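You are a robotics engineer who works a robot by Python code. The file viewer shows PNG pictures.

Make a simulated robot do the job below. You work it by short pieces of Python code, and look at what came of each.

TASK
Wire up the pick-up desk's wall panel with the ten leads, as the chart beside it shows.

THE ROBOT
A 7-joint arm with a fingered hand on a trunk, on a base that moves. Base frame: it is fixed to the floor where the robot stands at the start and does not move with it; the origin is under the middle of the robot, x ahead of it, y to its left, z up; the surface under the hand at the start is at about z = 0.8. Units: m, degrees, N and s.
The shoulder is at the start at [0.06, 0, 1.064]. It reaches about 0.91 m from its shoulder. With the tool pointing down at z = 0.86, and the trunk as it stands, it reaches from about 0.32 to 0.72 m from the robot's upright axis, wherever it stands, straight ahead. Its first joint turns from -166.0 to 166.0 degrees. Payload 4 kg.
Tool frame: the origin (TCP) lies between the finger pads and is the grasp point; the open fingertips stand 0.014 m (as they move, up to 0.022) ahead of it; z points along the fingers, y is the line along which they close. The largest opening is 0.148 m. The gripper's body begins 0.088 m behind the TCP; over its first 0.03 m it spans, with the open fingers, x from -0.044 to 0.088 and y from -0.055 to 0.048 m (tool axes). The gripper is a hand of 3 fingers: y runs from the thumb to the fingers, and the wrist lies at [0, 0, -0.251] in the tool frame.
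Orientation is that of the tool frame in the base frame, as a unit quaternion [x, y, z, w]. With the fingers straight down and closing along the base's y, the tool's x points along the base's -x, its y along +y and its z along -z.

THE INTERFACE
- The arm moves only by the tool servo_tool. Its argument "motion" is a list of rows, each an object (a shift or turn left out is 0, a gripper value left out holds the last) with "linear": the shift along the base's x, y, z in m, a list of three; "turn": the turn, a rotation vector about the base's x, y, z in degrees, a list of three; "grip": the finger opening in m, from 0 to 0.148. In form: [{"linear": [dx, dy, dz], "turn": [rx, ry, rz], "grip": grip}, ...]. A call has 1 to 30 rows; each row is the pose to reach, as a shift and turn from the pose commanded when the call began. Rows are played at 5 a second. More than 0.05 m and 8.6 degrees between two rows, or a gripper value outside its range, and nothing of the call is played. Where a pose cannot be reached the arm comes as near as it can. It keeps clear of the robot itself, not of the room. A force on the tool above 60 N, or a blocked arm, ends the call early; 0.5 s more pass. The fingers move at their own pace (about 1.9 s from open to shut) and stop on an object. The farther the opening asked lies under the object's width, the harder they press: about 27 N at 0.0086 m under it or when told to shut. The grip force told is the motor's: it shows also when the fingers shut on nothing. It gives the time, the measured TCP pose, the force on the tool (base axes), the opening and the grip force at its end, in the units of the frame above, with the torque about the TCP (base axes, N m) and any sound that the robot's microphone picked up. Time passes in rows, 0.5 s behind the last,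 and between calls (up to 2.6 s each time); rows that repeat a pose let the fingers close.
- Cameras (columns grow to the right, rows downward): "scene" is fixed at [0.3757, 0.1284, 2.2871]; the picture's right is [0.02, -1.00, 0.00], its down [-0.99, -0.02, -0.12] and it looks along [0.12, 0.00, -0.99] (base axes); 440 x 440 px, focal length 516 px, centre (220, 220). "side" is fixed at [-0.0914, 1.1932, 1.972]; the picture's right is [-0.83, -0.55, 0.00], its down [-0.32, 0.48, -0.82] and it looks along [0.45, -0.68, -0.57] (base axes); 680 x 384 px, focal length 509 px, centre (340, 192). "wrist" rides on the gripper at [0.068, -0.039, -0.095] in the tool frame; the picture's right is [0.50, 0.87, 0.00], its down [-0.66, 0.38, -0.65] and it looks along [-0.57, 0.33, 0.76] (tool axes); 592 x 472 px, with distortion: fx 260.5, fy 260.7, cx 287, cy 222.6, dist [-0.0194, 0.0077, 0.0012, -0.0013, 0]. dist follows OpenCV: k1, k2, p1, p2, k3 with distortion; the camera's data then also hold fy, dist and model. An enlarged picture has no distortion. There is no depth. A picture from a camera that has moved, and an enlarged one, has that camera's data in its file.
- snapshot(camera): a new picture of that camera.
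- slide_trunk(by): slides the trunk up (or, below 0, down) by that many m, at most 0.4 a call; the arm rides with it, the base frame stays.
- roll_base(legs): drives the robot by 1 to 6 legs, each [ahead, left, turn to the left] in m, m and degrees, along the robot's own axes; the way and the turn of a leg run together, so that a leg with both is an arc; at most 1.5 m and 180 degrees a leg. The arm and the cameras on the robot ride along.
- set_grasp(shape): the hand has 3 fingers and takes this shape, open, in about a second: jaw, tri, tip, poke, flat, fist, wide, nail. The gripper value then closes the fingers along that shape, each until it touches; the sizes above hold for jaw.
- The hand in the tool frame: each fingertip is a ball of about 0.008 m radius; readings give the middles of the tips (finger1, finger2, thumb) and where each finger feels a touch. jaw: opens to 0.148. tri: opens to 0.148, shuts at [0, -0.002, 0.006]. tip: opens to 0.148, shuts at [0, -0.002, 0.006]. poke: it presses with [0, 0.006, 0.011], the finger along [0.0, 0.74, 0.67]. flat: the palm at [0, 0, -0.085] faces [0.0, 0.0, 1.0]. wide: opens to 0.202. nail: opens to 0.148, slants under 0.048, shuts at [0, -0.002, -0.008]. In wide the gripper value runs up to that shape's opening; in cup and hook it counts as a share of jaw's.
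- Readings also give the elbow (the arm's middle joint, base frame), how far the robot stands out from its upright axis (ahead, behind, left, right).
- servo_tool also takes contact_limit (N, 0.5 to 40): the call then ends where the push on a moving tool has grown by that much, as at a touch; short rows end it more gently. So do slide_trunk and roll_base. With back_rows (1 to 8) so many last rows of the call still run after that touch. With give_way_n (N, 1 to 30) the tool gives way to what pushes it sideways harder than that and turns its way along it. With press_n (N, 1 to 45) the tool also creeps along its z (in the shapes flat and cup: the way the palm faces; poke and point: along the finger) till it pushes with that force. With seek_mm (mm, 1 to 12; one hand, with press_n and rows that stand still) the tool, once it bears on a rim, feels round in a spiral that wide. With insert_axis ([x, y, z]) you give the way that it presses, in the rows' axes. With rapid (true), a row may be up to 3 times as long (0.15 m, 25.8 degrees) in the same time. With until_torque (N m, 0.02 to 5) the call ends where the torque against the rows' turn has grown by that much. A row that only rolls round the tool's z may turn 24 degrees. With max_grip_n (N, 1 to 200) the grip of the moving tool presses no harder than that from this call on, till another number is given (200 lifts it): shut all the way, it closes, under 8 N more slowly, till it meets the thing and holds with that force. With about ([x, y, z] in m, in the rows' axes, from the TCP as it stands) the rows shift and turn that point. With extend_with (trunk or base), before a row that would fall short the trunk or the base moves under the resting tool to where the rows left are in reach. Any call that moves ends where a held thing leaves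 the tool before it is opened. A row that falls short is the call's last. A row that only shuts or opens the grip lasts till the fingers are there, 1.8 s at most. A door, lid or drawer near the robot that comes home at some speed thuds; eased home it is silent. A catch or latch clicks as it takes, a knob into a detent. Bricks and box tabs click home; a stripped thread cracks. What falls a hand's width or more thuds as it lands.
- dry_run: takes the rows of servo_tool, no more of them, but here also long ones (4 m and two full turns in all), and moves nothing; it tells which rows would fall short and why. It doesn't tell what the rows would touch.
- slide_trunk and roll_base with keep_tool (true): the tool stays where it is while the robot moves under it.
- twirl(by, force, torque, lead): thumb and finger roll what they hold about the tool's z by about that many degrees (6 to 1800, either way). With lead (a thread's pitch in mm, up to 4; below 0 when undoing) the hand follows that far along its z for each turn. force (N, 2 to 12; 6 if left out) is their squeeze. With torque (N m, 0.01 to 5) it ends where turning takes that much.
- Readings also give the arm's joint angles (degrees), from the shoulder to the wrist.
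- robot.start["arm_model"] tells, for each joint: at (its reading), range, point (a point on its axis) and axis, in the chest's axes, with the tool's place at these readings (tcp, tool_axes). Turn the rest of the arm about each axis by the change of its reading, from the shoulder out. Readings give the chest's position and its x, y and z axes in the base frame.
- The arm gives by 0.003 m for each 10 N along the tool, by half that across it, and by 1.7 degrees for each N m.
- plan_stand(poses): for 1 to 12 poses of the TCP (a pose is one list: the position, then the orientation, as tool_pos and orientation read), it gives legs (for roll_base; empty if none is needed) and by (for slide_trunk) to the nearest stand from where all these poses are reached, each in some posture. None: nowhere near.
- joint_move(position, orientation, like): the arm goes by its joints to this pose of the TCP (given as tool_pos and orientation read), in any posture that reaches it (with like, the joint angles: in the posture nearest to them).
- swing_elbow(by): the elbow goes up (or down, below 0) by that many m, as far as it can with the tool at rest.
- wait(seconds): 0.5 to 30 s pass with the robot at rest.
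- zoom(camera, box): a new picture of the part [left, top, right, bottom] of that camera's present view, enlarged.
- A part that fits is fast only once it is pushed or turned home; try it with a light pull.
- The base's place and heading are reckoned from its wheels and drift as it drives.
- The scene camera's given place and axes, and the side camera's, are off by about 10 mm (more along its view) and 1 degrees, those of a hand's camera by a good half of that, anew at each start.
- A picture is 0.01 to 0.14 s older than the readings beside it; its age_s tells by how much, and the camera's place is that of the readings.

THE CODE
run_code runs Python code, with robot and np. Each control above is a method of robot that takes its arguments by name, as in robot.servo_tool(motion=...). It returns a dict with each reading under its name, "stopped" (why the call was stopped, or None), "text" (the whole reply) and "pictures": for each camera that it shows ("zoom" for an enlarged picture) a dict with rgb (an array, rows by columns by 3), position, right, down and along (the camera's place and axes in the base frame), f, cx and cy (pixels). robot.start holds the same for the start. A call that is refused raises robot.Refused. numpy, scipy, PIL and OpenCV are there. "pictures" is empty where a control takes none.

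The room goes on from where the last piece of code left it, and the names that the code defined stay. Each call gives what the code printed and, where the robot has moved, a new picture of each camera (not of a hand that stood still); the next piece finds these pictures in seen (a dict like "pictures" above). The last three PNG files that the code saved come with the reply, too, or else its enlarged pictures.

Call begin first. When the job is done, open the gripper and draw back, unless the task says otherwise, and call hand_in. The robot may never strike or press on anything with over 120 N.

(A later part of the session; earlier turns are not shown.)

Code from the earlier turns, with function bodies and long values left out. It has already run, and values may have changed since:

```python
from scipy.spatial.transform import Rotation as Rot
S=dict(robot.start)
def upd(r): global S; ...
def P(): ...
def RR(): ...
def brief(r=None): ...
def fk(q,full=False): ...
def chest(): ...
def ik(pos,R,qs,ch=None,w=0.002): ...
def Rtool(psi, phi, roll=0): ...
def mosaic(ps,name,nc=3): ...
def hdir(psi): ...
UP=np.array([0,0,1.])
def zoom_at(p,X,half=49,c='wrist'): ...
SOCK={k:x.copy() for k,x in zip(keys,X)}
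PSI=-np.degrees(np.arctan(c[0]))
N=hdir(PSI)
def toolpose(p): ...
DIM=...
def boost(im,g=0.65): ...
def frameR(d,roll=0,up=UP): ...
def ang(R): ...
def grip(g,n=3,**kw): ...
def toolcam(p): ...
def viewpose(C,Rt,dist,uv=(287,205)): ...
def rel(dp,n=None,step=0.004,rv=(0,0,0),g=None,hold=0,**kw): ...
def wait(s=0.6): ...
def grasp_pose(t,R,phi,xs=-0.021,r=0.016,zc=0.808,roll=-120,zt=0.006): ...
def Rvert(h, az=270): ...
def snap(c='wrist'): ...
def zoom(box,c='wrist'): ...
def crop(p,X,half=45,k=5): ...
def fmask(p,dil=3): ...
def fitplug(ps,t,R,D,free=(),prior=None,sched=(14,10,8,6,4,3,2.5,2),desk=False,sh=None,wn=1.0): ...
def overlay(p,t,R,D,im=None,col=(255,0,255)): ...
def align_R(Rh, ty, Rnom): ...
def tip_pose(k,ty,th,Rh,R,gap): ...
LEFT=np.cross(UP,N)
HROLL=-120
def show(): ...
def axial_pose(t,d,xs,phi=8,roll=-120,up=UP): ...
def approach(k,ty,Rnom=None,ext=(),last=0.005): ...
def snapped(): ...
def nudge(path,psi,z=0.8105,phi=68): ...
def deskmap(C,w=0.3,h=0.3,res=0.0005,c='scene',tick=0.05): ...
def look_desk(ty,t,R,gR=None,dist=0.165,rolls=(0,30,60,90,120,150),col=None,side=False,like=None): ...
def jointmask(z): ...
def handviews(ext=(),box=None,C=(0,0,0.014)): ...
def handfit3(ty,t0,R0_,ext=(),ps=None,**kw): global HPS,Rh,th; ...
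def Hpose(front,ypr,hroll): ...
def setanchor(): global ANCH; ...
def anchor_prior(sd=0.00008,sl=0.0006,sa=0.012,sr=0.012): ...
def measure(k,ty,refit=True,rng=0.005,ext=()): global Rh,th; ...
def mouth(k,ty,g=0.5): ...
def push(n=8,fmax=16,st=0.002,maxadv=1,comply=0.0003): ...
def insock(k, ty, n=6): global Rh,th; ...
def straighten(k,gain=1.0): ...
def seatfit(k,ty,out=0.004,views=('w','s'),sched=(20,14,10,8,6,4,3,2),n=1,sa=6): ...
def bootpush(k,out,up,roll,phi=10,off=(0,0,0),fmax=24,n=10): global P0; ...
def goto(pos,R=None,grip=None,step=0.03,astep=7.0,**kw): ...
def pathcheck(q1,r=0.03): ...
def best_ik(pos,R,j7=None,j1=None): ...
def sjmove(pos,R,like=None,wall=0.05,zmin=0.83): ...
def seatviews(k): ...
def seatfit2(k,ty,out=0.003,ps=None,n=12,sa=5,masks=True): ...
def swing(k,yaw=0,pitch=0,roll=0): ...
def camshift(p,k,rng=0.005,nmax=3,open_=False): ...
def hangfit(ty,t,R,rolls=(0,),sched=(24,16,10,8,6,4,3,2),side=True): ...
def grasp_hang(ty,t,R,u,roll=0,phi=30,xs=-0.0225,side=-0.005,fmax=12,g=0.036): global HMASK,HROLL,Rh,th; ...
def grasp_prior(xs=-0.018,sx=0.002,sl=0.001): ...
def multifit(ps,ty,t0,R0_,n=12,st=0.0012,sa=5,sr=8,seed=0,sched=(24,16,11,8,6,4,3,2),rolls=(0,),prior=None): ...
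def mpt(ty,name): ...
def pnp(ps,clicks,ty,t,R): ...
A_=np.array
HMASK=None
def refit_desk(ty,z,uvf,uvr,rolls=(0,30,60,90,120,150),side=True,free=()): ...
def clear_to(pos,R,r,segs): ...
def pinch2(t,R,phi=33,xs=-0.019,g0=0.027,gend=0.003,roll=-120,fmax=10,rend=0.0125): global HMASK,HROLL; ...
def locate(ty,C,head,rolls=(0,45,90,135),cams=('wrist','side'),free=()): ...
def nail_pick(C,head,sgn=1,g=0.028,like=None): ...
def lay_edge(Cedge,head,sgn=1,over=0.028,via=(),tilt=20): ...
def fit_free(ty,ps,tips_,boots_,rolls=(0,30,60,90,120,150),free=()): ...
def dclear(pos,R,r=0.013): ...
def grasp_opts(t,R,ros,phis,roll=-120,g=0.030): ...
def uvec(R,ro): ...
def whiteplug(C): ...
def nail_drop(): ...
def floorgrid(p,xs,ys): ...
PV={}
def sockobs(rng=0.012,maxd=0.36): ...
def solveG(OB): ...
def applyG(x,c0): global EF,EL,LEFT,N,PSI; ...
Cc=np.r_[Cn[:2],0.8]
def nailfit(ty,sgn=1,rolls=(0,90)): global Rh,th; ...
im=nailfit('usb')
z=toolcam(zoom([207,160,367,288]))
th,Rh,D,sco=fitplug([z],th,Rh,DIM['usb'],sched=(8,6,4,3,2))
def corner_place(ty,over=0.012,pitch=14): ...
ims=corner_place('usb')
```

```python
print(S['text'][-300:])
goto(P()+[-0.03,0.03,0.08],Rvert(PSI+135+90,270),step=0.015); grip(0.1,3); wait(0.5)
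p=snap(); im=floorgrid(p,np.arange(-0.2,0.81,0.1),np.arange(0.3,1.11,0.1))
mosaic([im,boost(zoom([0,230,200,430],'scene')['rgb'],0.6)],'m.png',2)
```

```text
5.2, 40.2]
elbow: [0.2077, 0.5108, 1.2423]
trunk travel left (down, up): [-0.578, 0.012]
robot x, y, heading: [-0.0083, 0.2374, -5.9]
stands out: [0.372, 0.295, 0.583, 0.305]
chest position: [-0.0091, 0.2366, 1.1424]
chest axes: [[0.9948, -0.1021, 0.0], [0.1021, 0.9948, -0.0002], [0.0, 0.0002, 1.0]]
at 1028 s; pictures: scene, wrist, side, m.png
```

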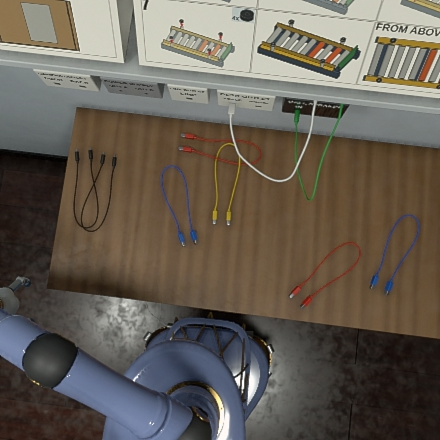

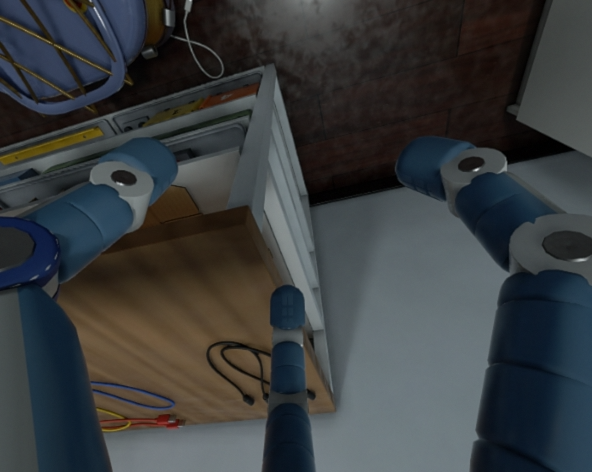

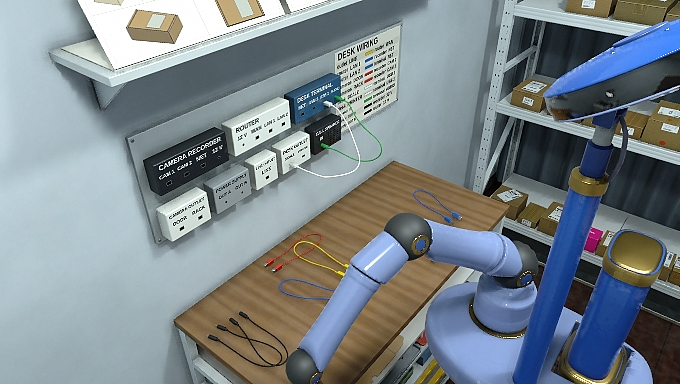

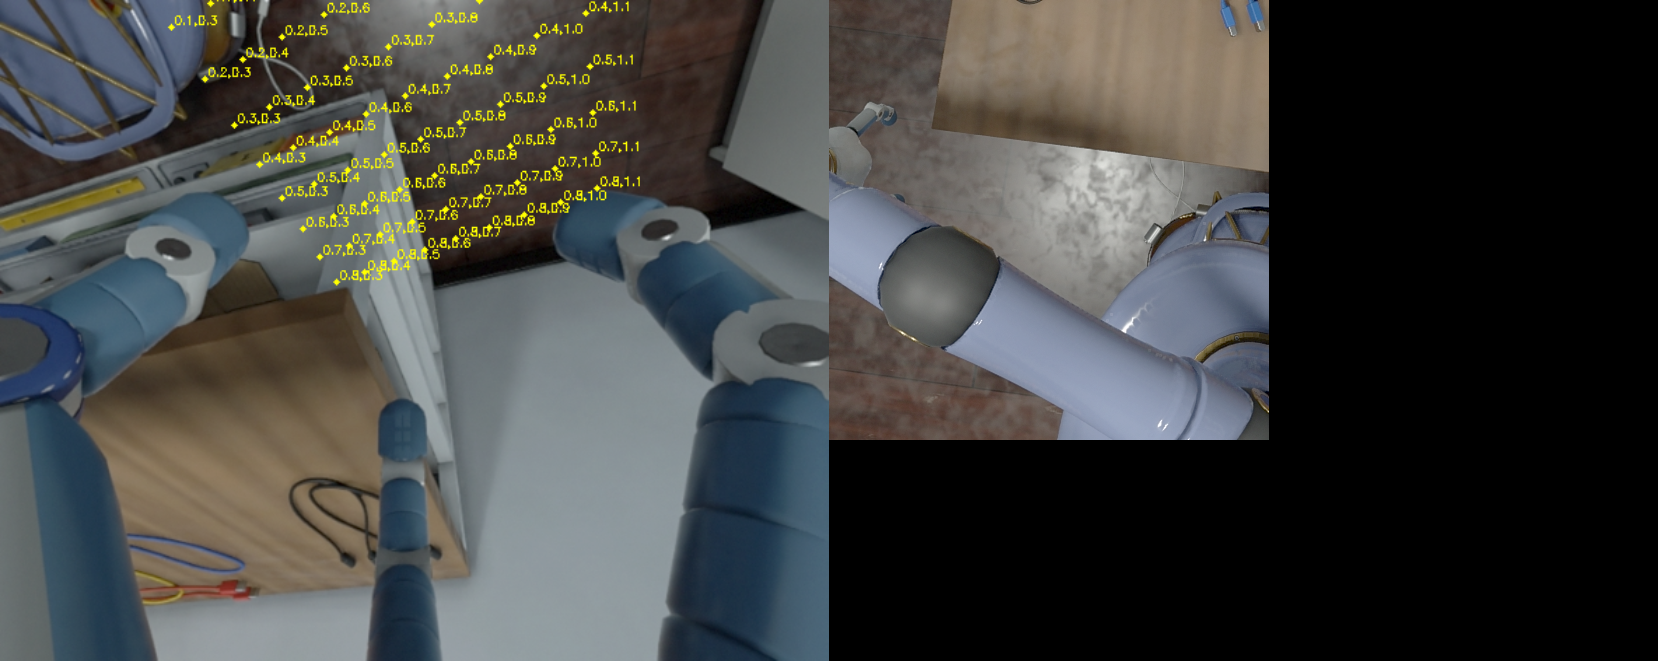

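```python
goto(np.array([0.36,0.62,1.0]),None,step=0.025,grip=0.06)
D0=dict(DIM['rj']); D0['ch']=0.002; D0['cl']=0.003; DIM['rj']=D0
out=[]
for k,hd in [('y1',176),('y2',176),('r1',82)]:
    t,R,ims,ps=locate('rj',PV[k][0]-hdir(hd)*0.002,hd,rolls=(90,),cams=('scene','side'),free=('L','W','H','nl','nw','nh')); out+=ims
    if k=='y2': ty2,Ry2=t,R
mosaic(out,'m.png',4)
```

```text
located [0.5498 0.1763 0.8073] [176.8  -0.4  88.8] [(0.75, 88), (0.73, 87), (0.28, 104)] {'L': np.float64(25.8), 'W': np.float64(14.6), 'H': np.float64(12.6), 'nl': np.float64(12.0), 'nw': np.float64(12.1), 'nh': np.float64(7.7)}
located [0.5426 0.1365 0.8064] [177.3  -0.   87.7] [(0.55, 87), (0.49, 88), (0.33, 89)] {'L': np.float64(29.2), 'W': np.float64(12.7), 'H': np.float64(12.5), 'nl': np.float64(7.3), 'nw': np.float64(13.0), 'nh': np.float64(7.6)}
located [0.7994 0.2615 0.8069] [80.8 -0.  89.5] [(0.67, 89), (0.51, 78), (0.34, 140)] {'L': np.float64(25.6), 'W': np.float64(14.1), 'H': np.float64(11.8), 'nl': np.float64(13.6), 'nw': np.float64(11.6), 'nh': np.float64(8.5)}
at 1030 s; pictures: scene, wrist, side, m.png
```

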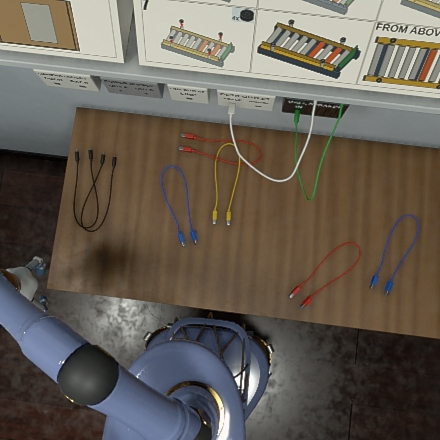

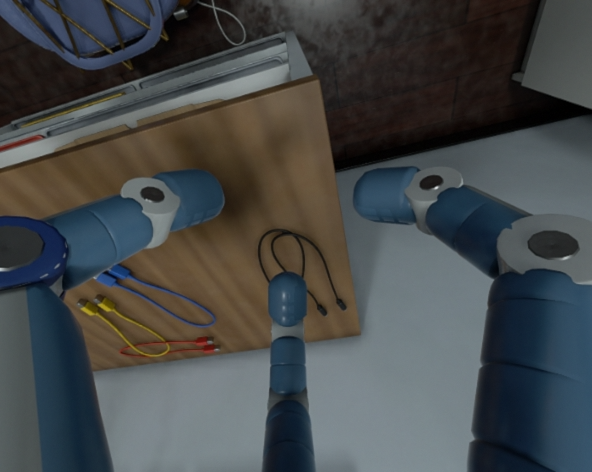

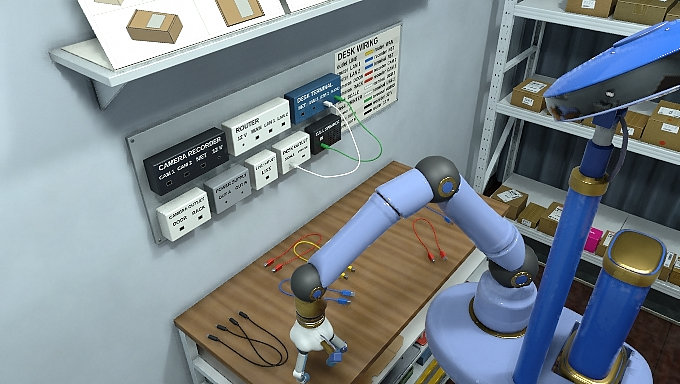

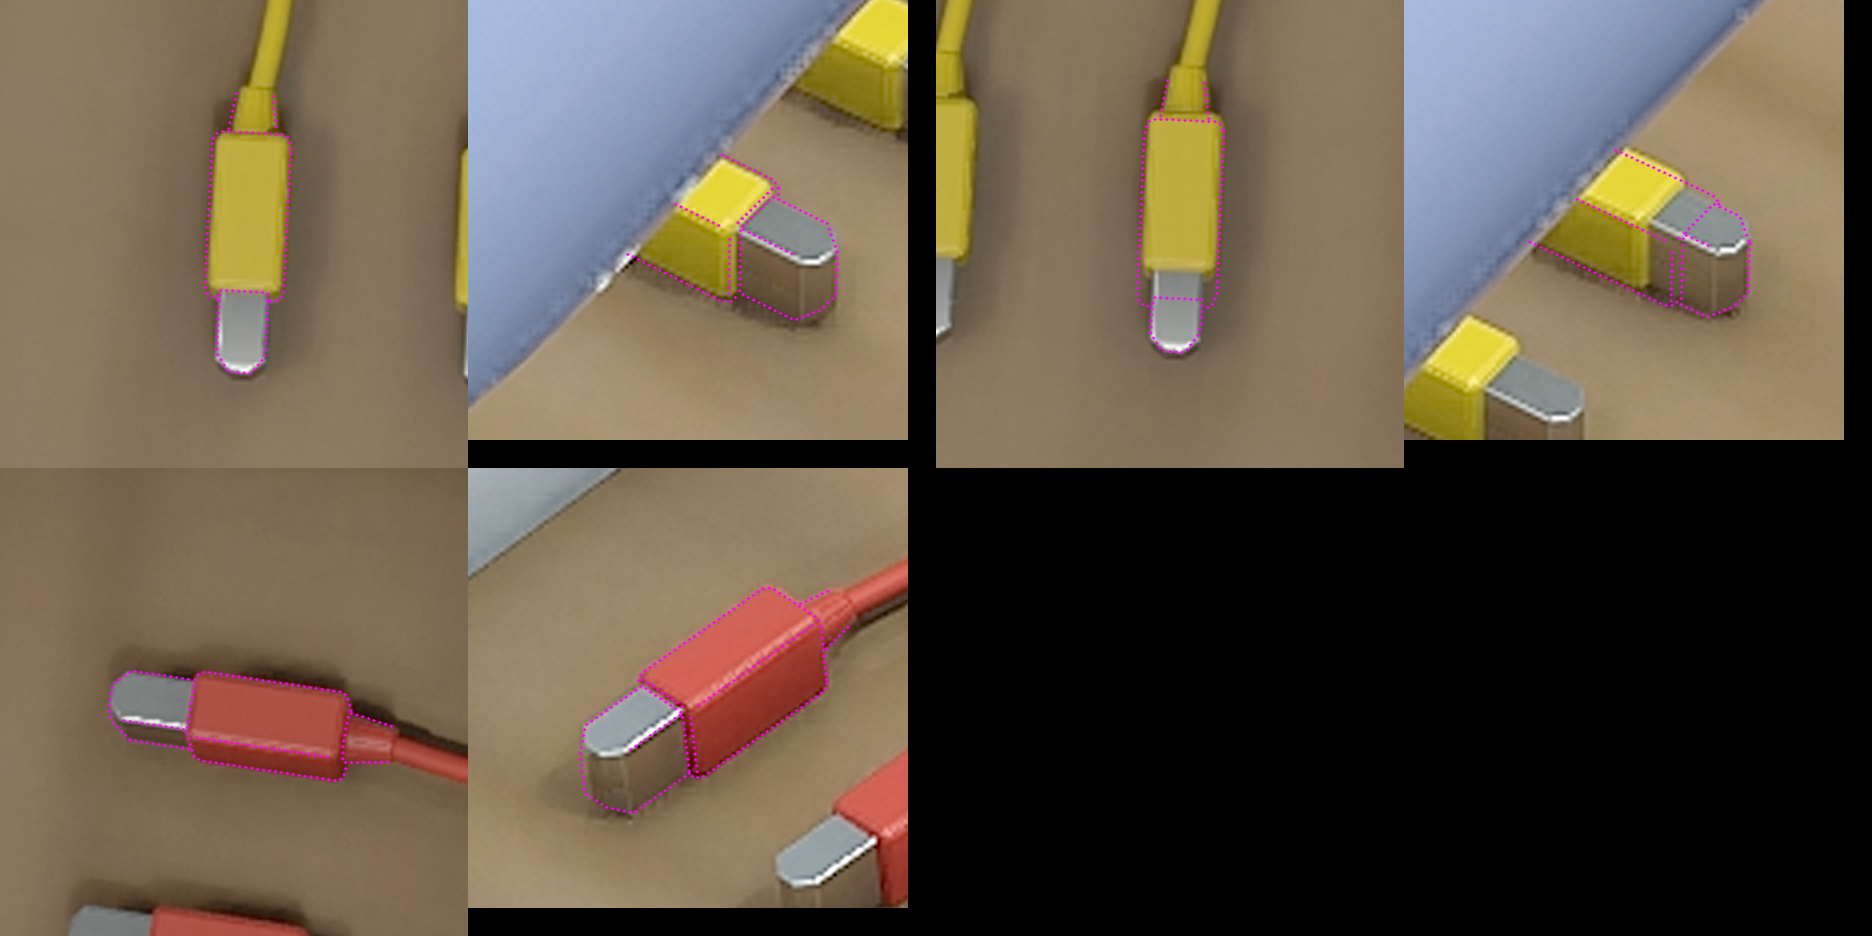

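```python
DIM['rj'].update(W=0.0142,H=0.012,nl=0.013,nw=0.0117,nh=0.008)
t,R,ims,ps=locate('rj',np.array([0.560,0.1357]),177,rolls=(90,),cams=('scene',))
C=t-R[:,0]*0.013
ims+=nail_pick(C,ang(R)[0],1,g=0.026)
mosaic(ims,'m.png',3)
```

```text
located [0.5469 0.1362 0.8074] [177.9  -0.   86.5] [(0.63, 86), (0.62, 92), (0.6, 92)] {}
jmove [6.2, 45.4, 2.6, 90.0, -2.3, 44.7, -96.5] (0.163, 0.884) 
STOPPED stopped in row 7: the force on the tool changed by as much a
t 1039.8 pos [0.5602, 0.1389, 0.8004] F(n,l,u) [-0.5 -0.6  0.8] gap 0.027 gf 0.0 r [21.9 20.8 21.2] touch -X-
  stopped: stopped in row 7: the force on the tool changed by as much as was aske
t 1041.8 pos [0.5596, 0.1388, 0.7995] F(n,l,u) [-0.1  0.1  2.4] gap 0.0159 gf 4.9 r [15.3 12.7 16.6] touch XXX
t 1043.4 pos [0.5607, 0.1397, 0.8224] F(n,l,u) [ 0.5 -0.   0.1] gap 0.0156 gf 3.5 r [15.3 12.7 17.2] touch XXX
at 1043 s; pictures: scene, wrist, side, m.png
```

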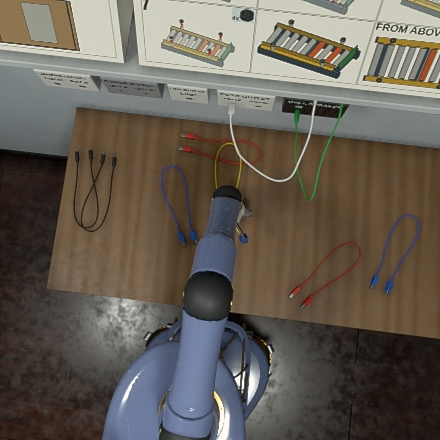

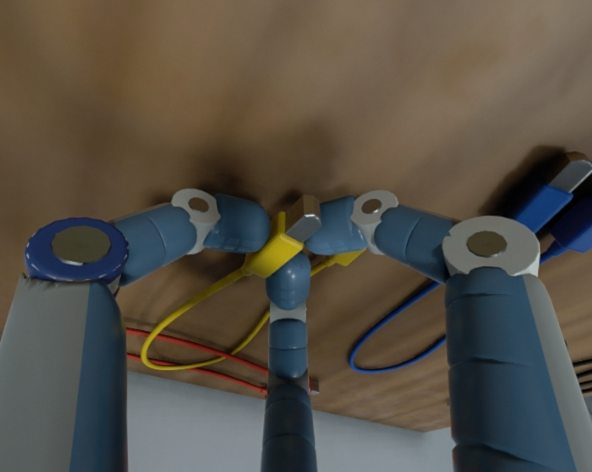

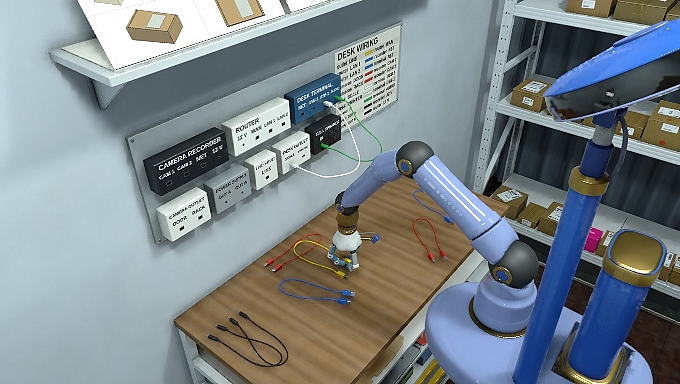

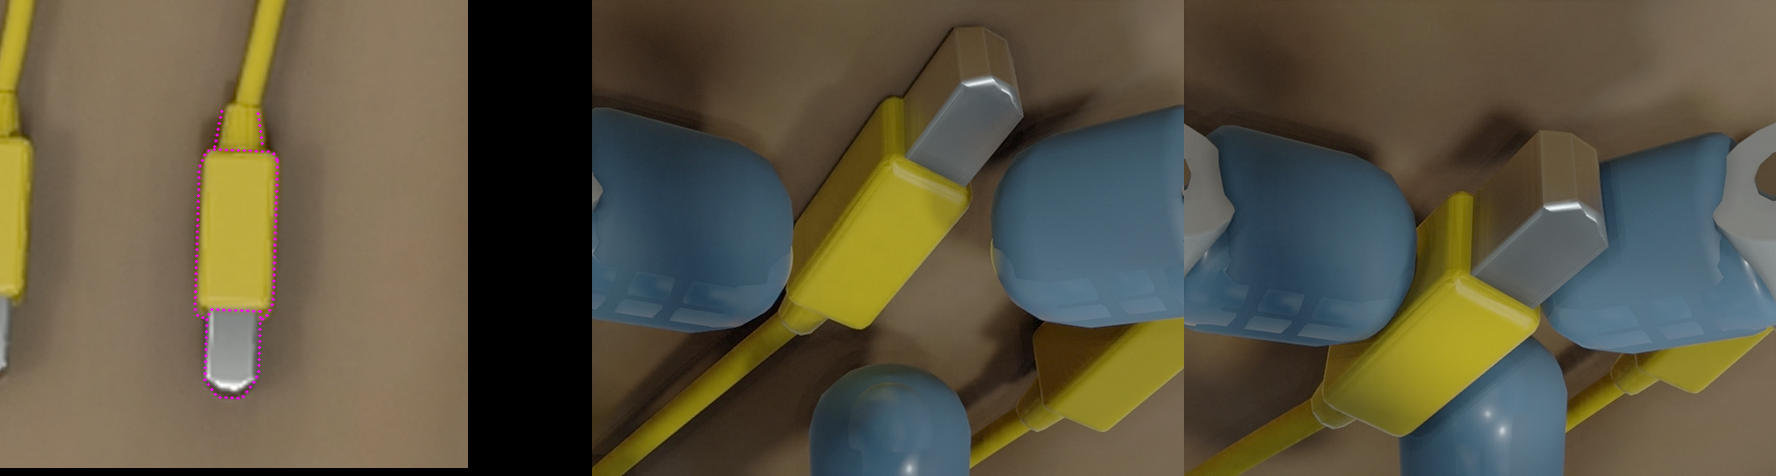

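```python
def tiltR(R_,a): return Rot.from_rotvec(-LEFT*np.radians(a))*R_
def relocate(sgn=1,head=78,end=(0.465,0.47),via=((0.455,0.17,1.27),(0.455,0.22,1.15),(0.46,0.34,0.98)),up=None):
    Rs=Rvert(head+90*sgn,270); p=P(); R0_=RR()
    goto(np.array(up if up is not None else [0.47,p[1]*0.6+0.4*0.15,1.02]),R0_,step=0.012)
    goto(np.array([0.46,0.15,1.27]),tiltR(R0_,15),step=0.014)
    goto(np.array(via[0]),tiltR(Rs,15),step=0.012,astep=4); wait(1.5); im=boost(snap('side')['rgb'])
    goto(np.array(via[1]),tiltR(Rs,8),step=0.012); goto(np.array(via[2]),Rs,step=0.012); goto(np.r_[end,0.825],Rs,step=0.012); wait(0.5); show()
    return im
im=relocate(); nail_drop(); brief()
mosaic([im,deskmap(np.array([0.46,0.32,0.807]),0.50,0.32,res=0.0007)],'m.png',2)
```

```text
t 1069.9 pos [0.4662, 0.4689, 0.8252] F(n,l,u) [ 0.2  0.2 -0.3] gap 0.0153 gf 4.4 r [14.5 14.2 17.2] touch XXX
t 1080.1 pos [0.4658, 0.4695, 0.9015] F [-0.6, 0.9, -0.5] T [0.01, -0.06, -0.02] gap 0.0606 gf 0.1 stop None J [-28.0, 40.4, 10.3, 100.5, -10.4, 39.8, 49.9]
at 1080 s; pictures: scene, wrist, side, m.png
```

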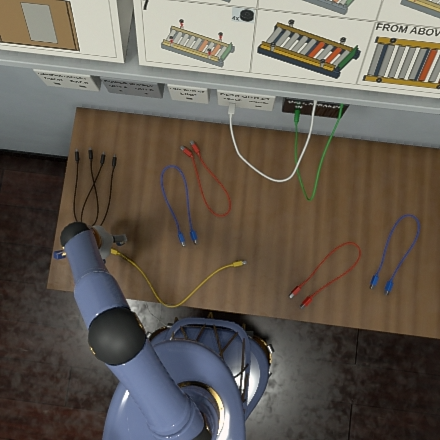

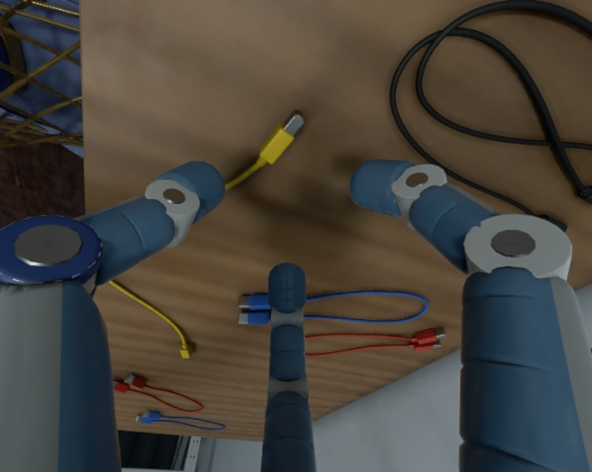

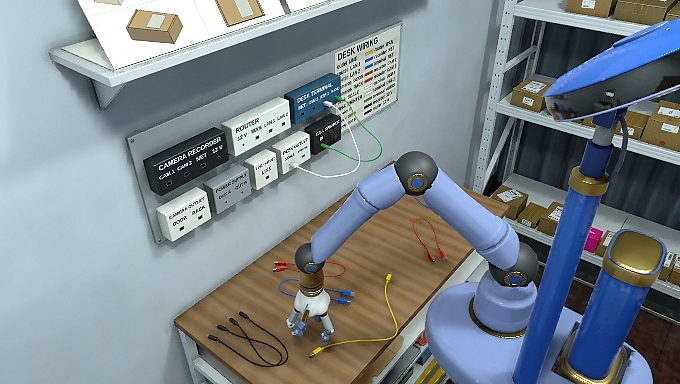

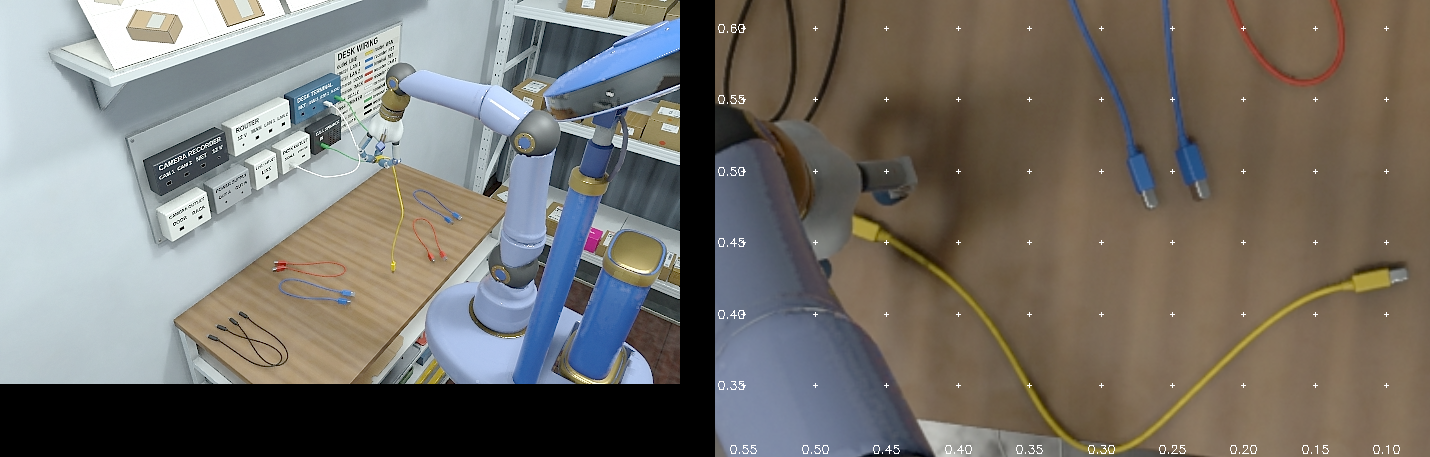

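```python
t,R,ims0,ps=locate('rj',np.array([0.462,0.466]),72,rolls=(90,),cams=('wrist','side'))
gR=Rtool(ang(R)[0],33,0); vp=viewpose(t-R[:,0]*0.012,gR,0.165); print(best_ik(vp,gR))
sjmove(vp+UP*0.07,gR)
t,R,ims,z=look_desk('rj',t,R,gR,rolls=(90,),side=True)
t_,R_,D,sco=fitplug([z]+ps,t,R,DIM['rj'],desk=True,free=('L','W','H','nl','nw','nh','b0','b1'),sched=(8,6,4,3,2,2),sh=[0,0.0005,0.0007]); print({k:round(v*1000,1) for k,v in D.items()},sco)
brief(); mosaic(ims+[overlay(z,t_,R_,D)],'m.png',3)
```

```text
located [0.4631 0.479  0.8069] [68.8 -0.4 90.8] [(0.59, 90), (0.58, 90), (0.22, 117)] {}
(array([ 45.8266,  82.6724,  54.5923, 123.9239, -16.2043,  -4.6637,  94.3595]), np.float64(5.909129742145444e-06), np.float64(0.005763407939226298))
jmove [-4.3, 43.0, 1.7, 128.8, 105.4, 53.3, 9.3] (0.278, 0.862) 
desk fit [0.4648 0.4801 0.8073] [68.4  0.4 87.9] [(0.56, 87)]
{'L': np.float64(25.4), 'W': np.float64(14.8), 'H': np.float64(11.5), 'nl': np.float64(13.2), 'nw': np.float64(11.7), 'nh': np.float64(8.2), 'rnd': 0, 'b0': np.float64(7.5), 'b1': np.float64(5.3), 'bl': 8.0, 'ch': 2.0, 'cl': 3.0} 0.6845968107919436
t 1084.8 pos [0.4619, 0.4277, 0.8431] F [-0.5, -0.6, -0.8] T [0.02, 0.02, -0.03] gap 0.061 gf 0.0 stop None J [-4.3, 55.7, 1.9, 124.2, 110.8, 55.4, -0.4]
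at 1085 s; pictures: scene, wrist, side, m.png
```

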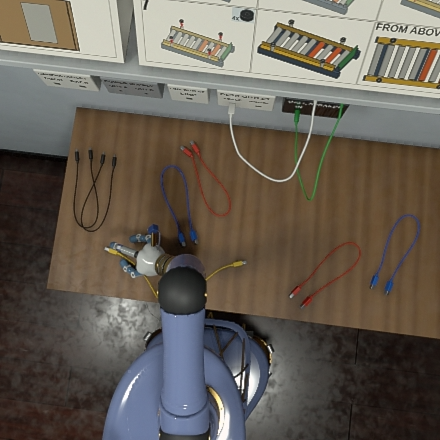

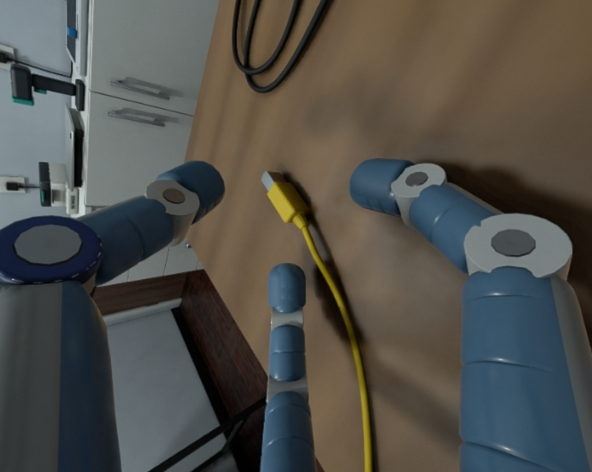

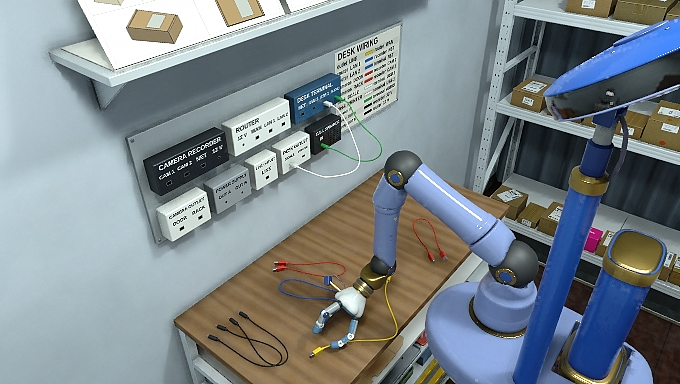

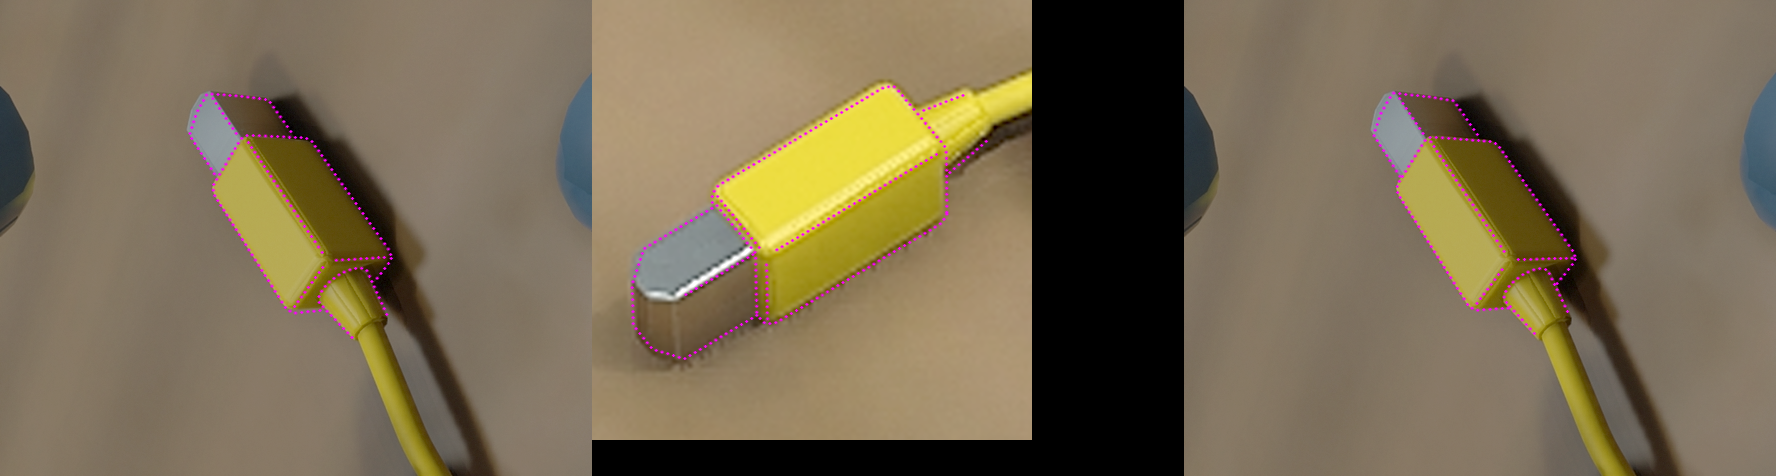

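```python
DIM['rj'].update(L=0.0256,W=0.0148,H=0.0116,nl=0.0132,nw=0.0117,nh=0.0081,b0=0.0078,b1=0.0054)
def pinch3(t,R,phi=33,xs=-0.0185,g0=0.028,gend=0.003,roll=0,fmax=10,rend=0.0152,press=0.0015,mids=(0.022,0.017)):
    global HMASK,HROLL
    gp,gR=grasp_pose(t,R,phi,xs=xs,r=rend,roll=roll); k=0.5*np.cos(np.radians(phi))
    zz=lambda g:gp[2]+(max(0.006+0.6*g,rend)-rend)*k
    goto(gp+[0,0,0.03],gR,grip=g0,max_grip_n=200); grip(g0,2)
    goto(gp+[0,0,0.012],gR,step=0.005); wait(0.5)
    goto(gp+[0,0,0.0],gR,step=0.002,contact_limit=2.5); show(); dz=P()[2]-zz(g0); print('  desk vs plan %.1f'%(dz*1000)); dz=np.clip(dz,-0.001,0.001)
    for g in mids:
        for it in range(2):
            goto(np.r_[gp[:2],zz(g)+dz-press],gR,step=0.001,grip=g,max_grip_n=5)
            if not S['stopped']: break
    wait(0.5); show()
    for it in range(2):
        goto(np.r_[gp[:2],zz(0)+dz-press],gR,step=0.001,grip=gend,max_grip_n=fmax)
        if not S['stopped']: break
    grip(gend,3); show()
    HMASK=None; HROLL=roll
    return gp,gR
def hshots(): return [boost(zoom([207,160,367,288])['rgb']),boost(crop(zoom_at(snap('side'),P(),57,'side'),P(),55,4)['rgb'])]
gp,gR=pinch3(t,R)
ims=hshots(); tp,Rt=toolpose(snap()); th,Rh=Rt.T@(t-tp),Rt.T@R
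rel(UP*0.025,step=0.004); wait(0.5); show(); wait(2); show()
mosaic(ims+hshots(),'m.png',2)
```

```text
STOPPED stopped in row 7: the force on the tool changed by as much a
t 1090.0 pos [0.4586, 0.4607, 0.8207] F(n,l,u) [0.3 0.1 1.6] gap 0.0281 gf 0.1 r [21.1 21.7 22.2] touch XX-
  stopped: stopped in row 7: the force on the tool changed by as much as was aske
  desk vs plan -0.1
t 1092.9 pos [0.4587, 0.4614, 0.8172] F(n,l,u) [-0.4  0.1  4.6] gap 0.0154 gf 0.2 r [15.8 15.1 17. ] touch XX-
t 1094.5 pos [0.4577, 0.4631, 0.8165] F(n,l,u) [0.7 0.3 1.2] gap 0.0099 gf 10.1 r [12.8 11.4  9. ] touch XXX
t 1096.9 pos [0.4577, 0.4618, 0.8392] F(n,l,u) [-0.1 -0.  -0.1] gap 0.0104 gf 10.0 r [11.7 12.2  7.5] touch XXX
t 1098.9 pos [0.4577, 0.4618, 0.8392] F(n,l,u) [-0.2 -0.1 -0.2] gap 0.0101 gf 10.0 r [11.7 12.2  9.5] touch XXX
at 1099 s; pictures: scene, wrist, side, m.png
```

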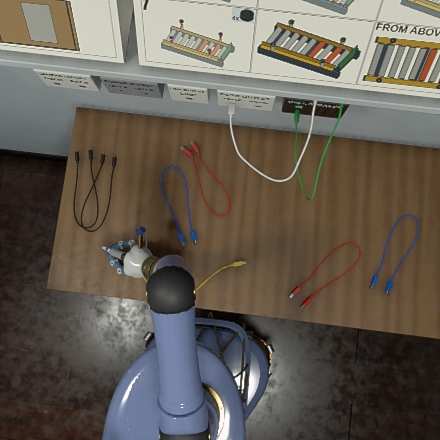

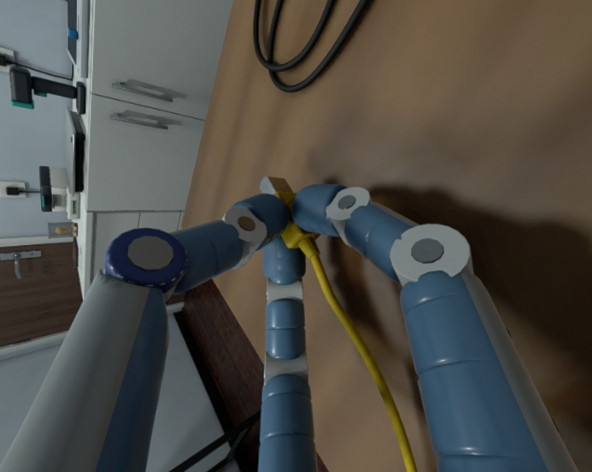

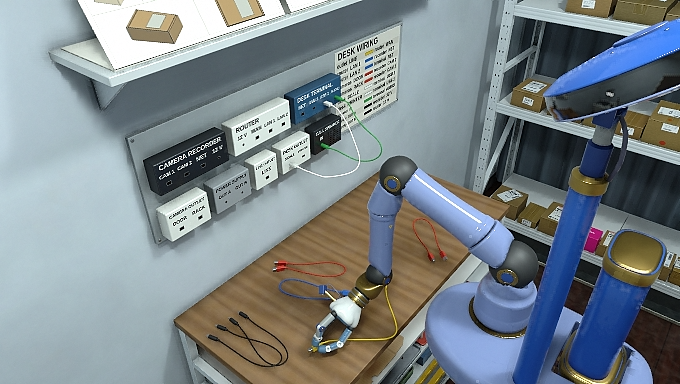

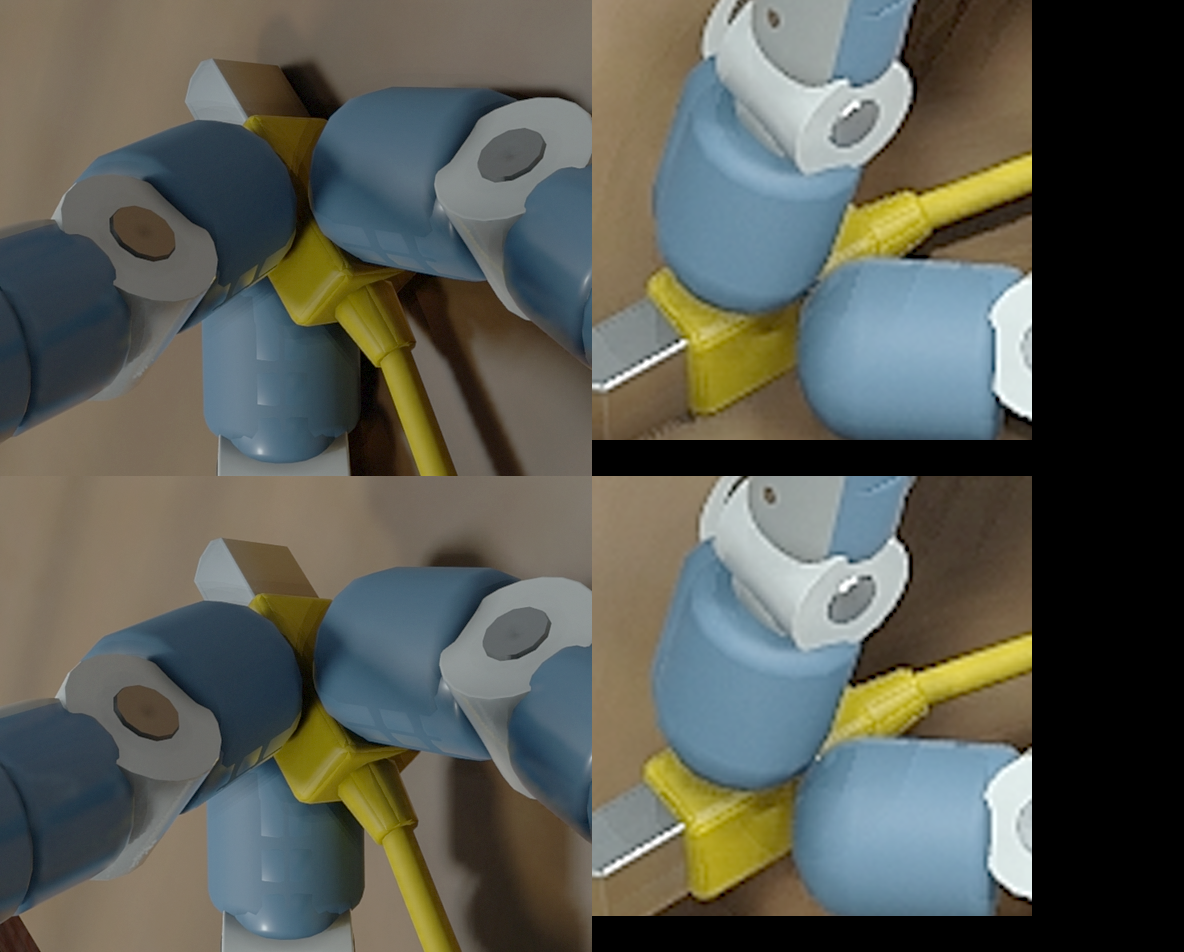

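```python
goto(np.array([0.47,0.42,1.0]),Rtool(65,25,0),step=0.015); goto(np.array([0.54,0.36,1.28]),Rtool(55,10,0),step=0.018); wait(1); show(); brief()
ims=handfit3('rj',th,Rh,ext=('side','scene'),n=6,sa=4,sr=4,st=0.0008)
Rn=axial_pose(SOCK['WAN'],N,0,30,0,LEFT)[1]; print(ik(SOCK['WAN']-N*0.1,Rn,np.array(S['joint angles'])),best_ik(SOCK['WAN']-N*0.1,Rn))
mosaic(ims,'m.png',3)
```

```text
t 1106.5 pos [0.5398, 0.3604, 1.2806] F(n,l,u) [ 0.   0.1 -0.4] gap 0.01 gf 10.2 r [11.7 12.2  9.5] touch XXX
t 1106.5 pos [0.5398, 0.3604, 1.2806] F [0.7, 0.0, 0.5] T [-0.01, 0.02, 0.02] gap 0.01 gf 10.2 stop None J [7.8, 5.1, 2.0, 119.2, 95.2, 65.1, 56.6]
    front(fwd,left,up) [21.93 -0.34  3.58] yaw,tilt,roll [-1.  29.2 88.5] 0.45 [array([ 0.1, -0.4]), array([-0.1, -0.1])]
    front(fwd,left,up) [21.91 -0.35  3.59] yaw,tilt,roll [-1.  29.1 88.4] 0.45 [array([ 0.1, -0.5]), array([-0.1, -0.1])]
    front(fwd,left,up) [21.94 -0.33  3.59] yaw,tilt,roll [-1.  29.2 88.5] 0.44 [array([ 0.1, -0.5]), array([-0.2, -0.1])]
(array([-38.4015,  27.9801, -13.9598,  95.5619,  75.7366, -59.6528,  38.6427]), np.float64(6.716767516457047e-06), np.float64(0.005601230763418954)) (array([-28.1822,  27.3845,  -0.3892,  95.5643,  72.1322, -64.4196,  37.1011]), np.float64(7.399681222339465e-06), np.float64(0.0066196405759755975))
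at 1107 s; pictures: scene, wrist, side, m.png
```

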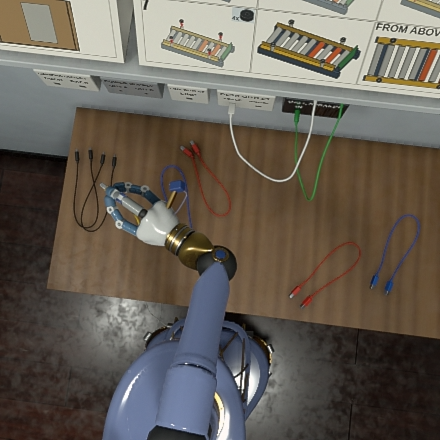

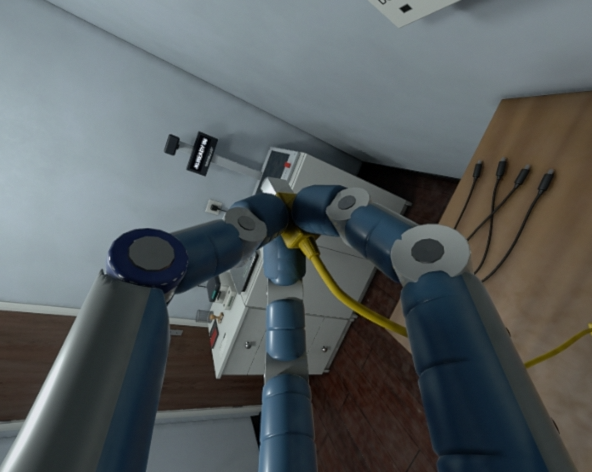

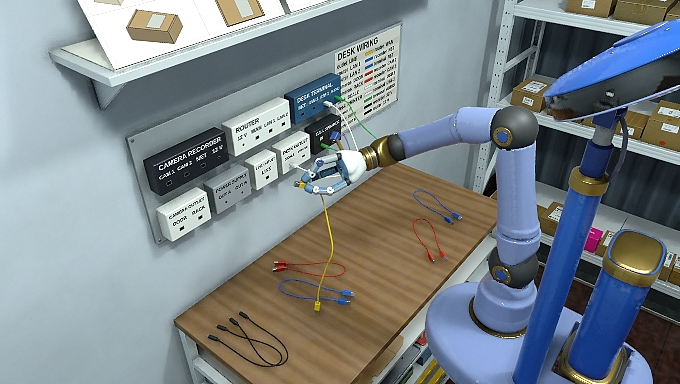

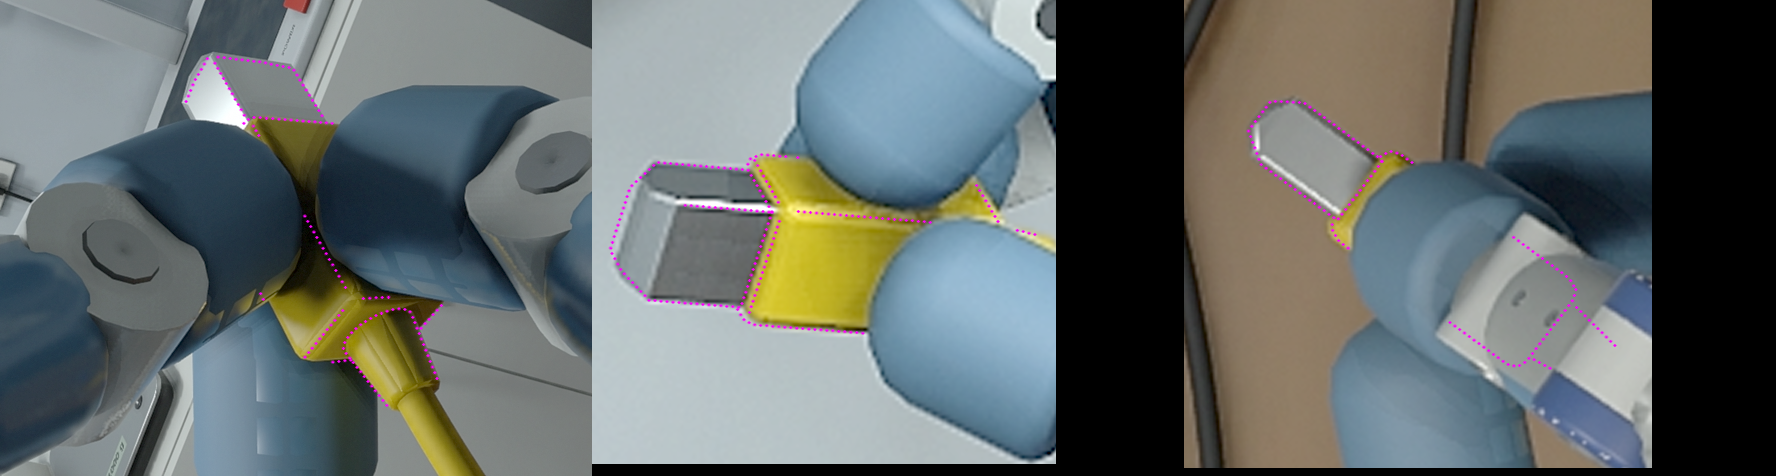

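```python
setanchor(); HMASK=HPS[0]
Ri=align_R(Rh,'rj',Rn); pp=tip_pose('WAN','rj',th,Rh,Ri,0.10)
sjmove(pp+UP*0.01,Ri); wait(1); show()
e,ims=approach('WAN','rj'); brief(); mosaic(ims,'m.png',2)
```

```text
Traceback (most recent call last):
  File "code167", line 3, in <module>
    sjmove(pp+UP*0.01,Ri); wait(1); show()
    ~~~~~~^^^^^^^^^^^^^^^
  File "code92", line 20, in sjmove
    r=upd(robot.joint_move(position=[float(x) for x in pos],orientation=[float(x) for x in R.as_quat()],like=[float(x) for x in q]))
          ~~~~~~~~~~~~~~~~^^^^^^^^^^^^^^^^^^^^^^^^^^^^^^^^^^^^^^^^^^^^^^^^^^^^^^^^^^^^^^^^^^^^^^^^^^^^^^^^^^^^^^^^^^^^^^^^^^^^^^^^^
Refused: it found no way there; nothing moved
at 1109 s; pictures: scene, wrist, side
```

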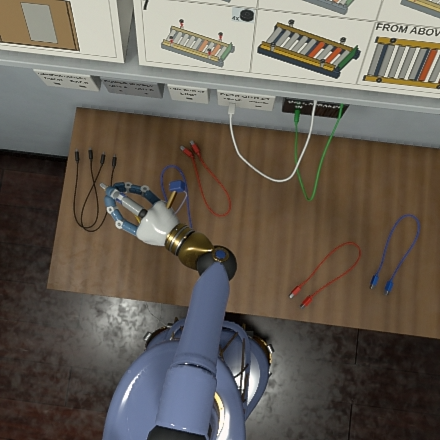

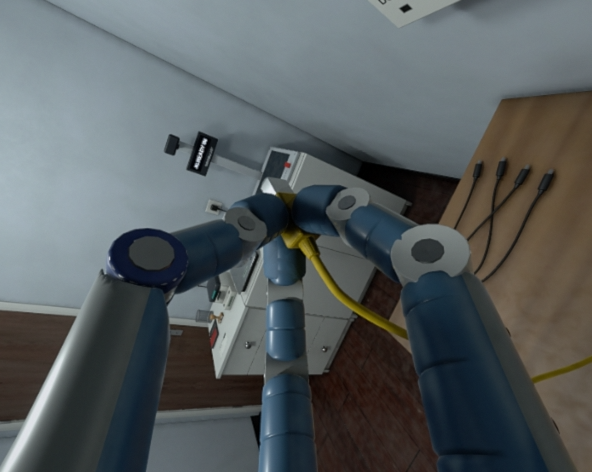

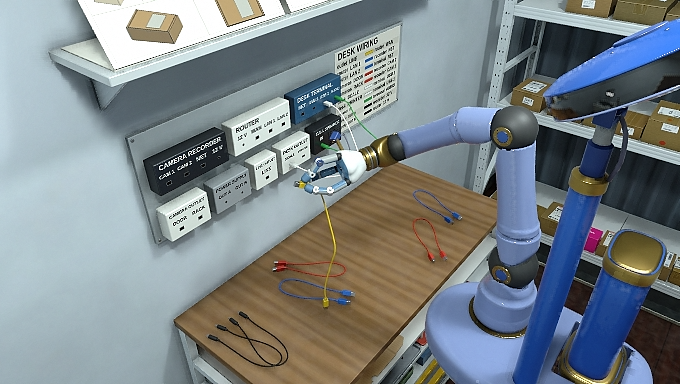

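```python
def qpose(q):
    c,A=chest(); p_,R_=fk(q); return A@p_+c,Rot.from_matrix(A@R_)
def jpath(pos,R,like=None,n=2,wall=0.05,zmin=0.83):
    q,e,a=best_ik(pos,R) if like is None else ik(pos,R,like); mw,mz=pathcheck(q); qa=np.array(S['joint angles'])
    if e>0.003 or a>1 or mw<wall or mz<zmin: raise RuntimeError('joint path not ok %s %.3f %.1f wall %.3f z %.3f'%(q.round(0),e,a,mw,mz))
    for i in range(1,n+1):
        qi=qa+(q-qa)*i/n; p_,R_=(pos,R) if i==n else qpose(qi)
        r=upd(robot.joint_move(position=[float(x) for x in p_],orientation=[float(x) for x in R_.as_quat()],like=[float(x) for x in qi]))
        if r['stopped']: print('STOP',r['stopped']); break
    print('jpath',S['joint angles'],mw,mz)
q=best_ik(pp+UP*0.01,Ri)[0]; qa=np.array(S['joint angles']); print(q,pathcheck(q),[qpose(qa+(q-qa)*f)[0].round(2) for f in (0.25,0.5,0.75)])
jpath(pp+UP*0.01,Ri,n=3); wait(1); show()
e,ims=approach('WAN','rj'); brief(); mosaic(ims,'m.png',2)
```

```text
[-30.8661  21.6719  -0.3472 101.1719  74.8895 -64.8789  37.1536] (0.09, 1.134) [array([0.61, 0.34, 1.2 ]), array([0.66, 0.3 , 1.17]), array([0.68, 0.27, 1.21])]
Traceback (most recent call last):
  File "code168", line 12, in <module>
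    jpath(pp+UP*0.01,Ri,n=3); wait(1); show()
    ~~~~~^^^^^^^^^^^^^^^^^^^
  File "code168", line 8, in jpath
    r=upd(robot.joint_move(position=[float(x) for x in p_],orientation=[float(x) for x in R_.as_quat()],like=[float(x) for x in qi]))
          ~~~~~~~~~~~~~~~~^^^^^^^^^^^^^^^^^^^^^^^^^^^^^^^^^^^^^^^^^^^^^^^^^^^^^^^^^^^^^^^^^^^^^^^^^^^^^^^^^^^^^^^^^^^^^^^^^^^^^^^^^^
Refused: it found no way there; nothing moved
at 1111 s; pictures: scene, wrist, side
```

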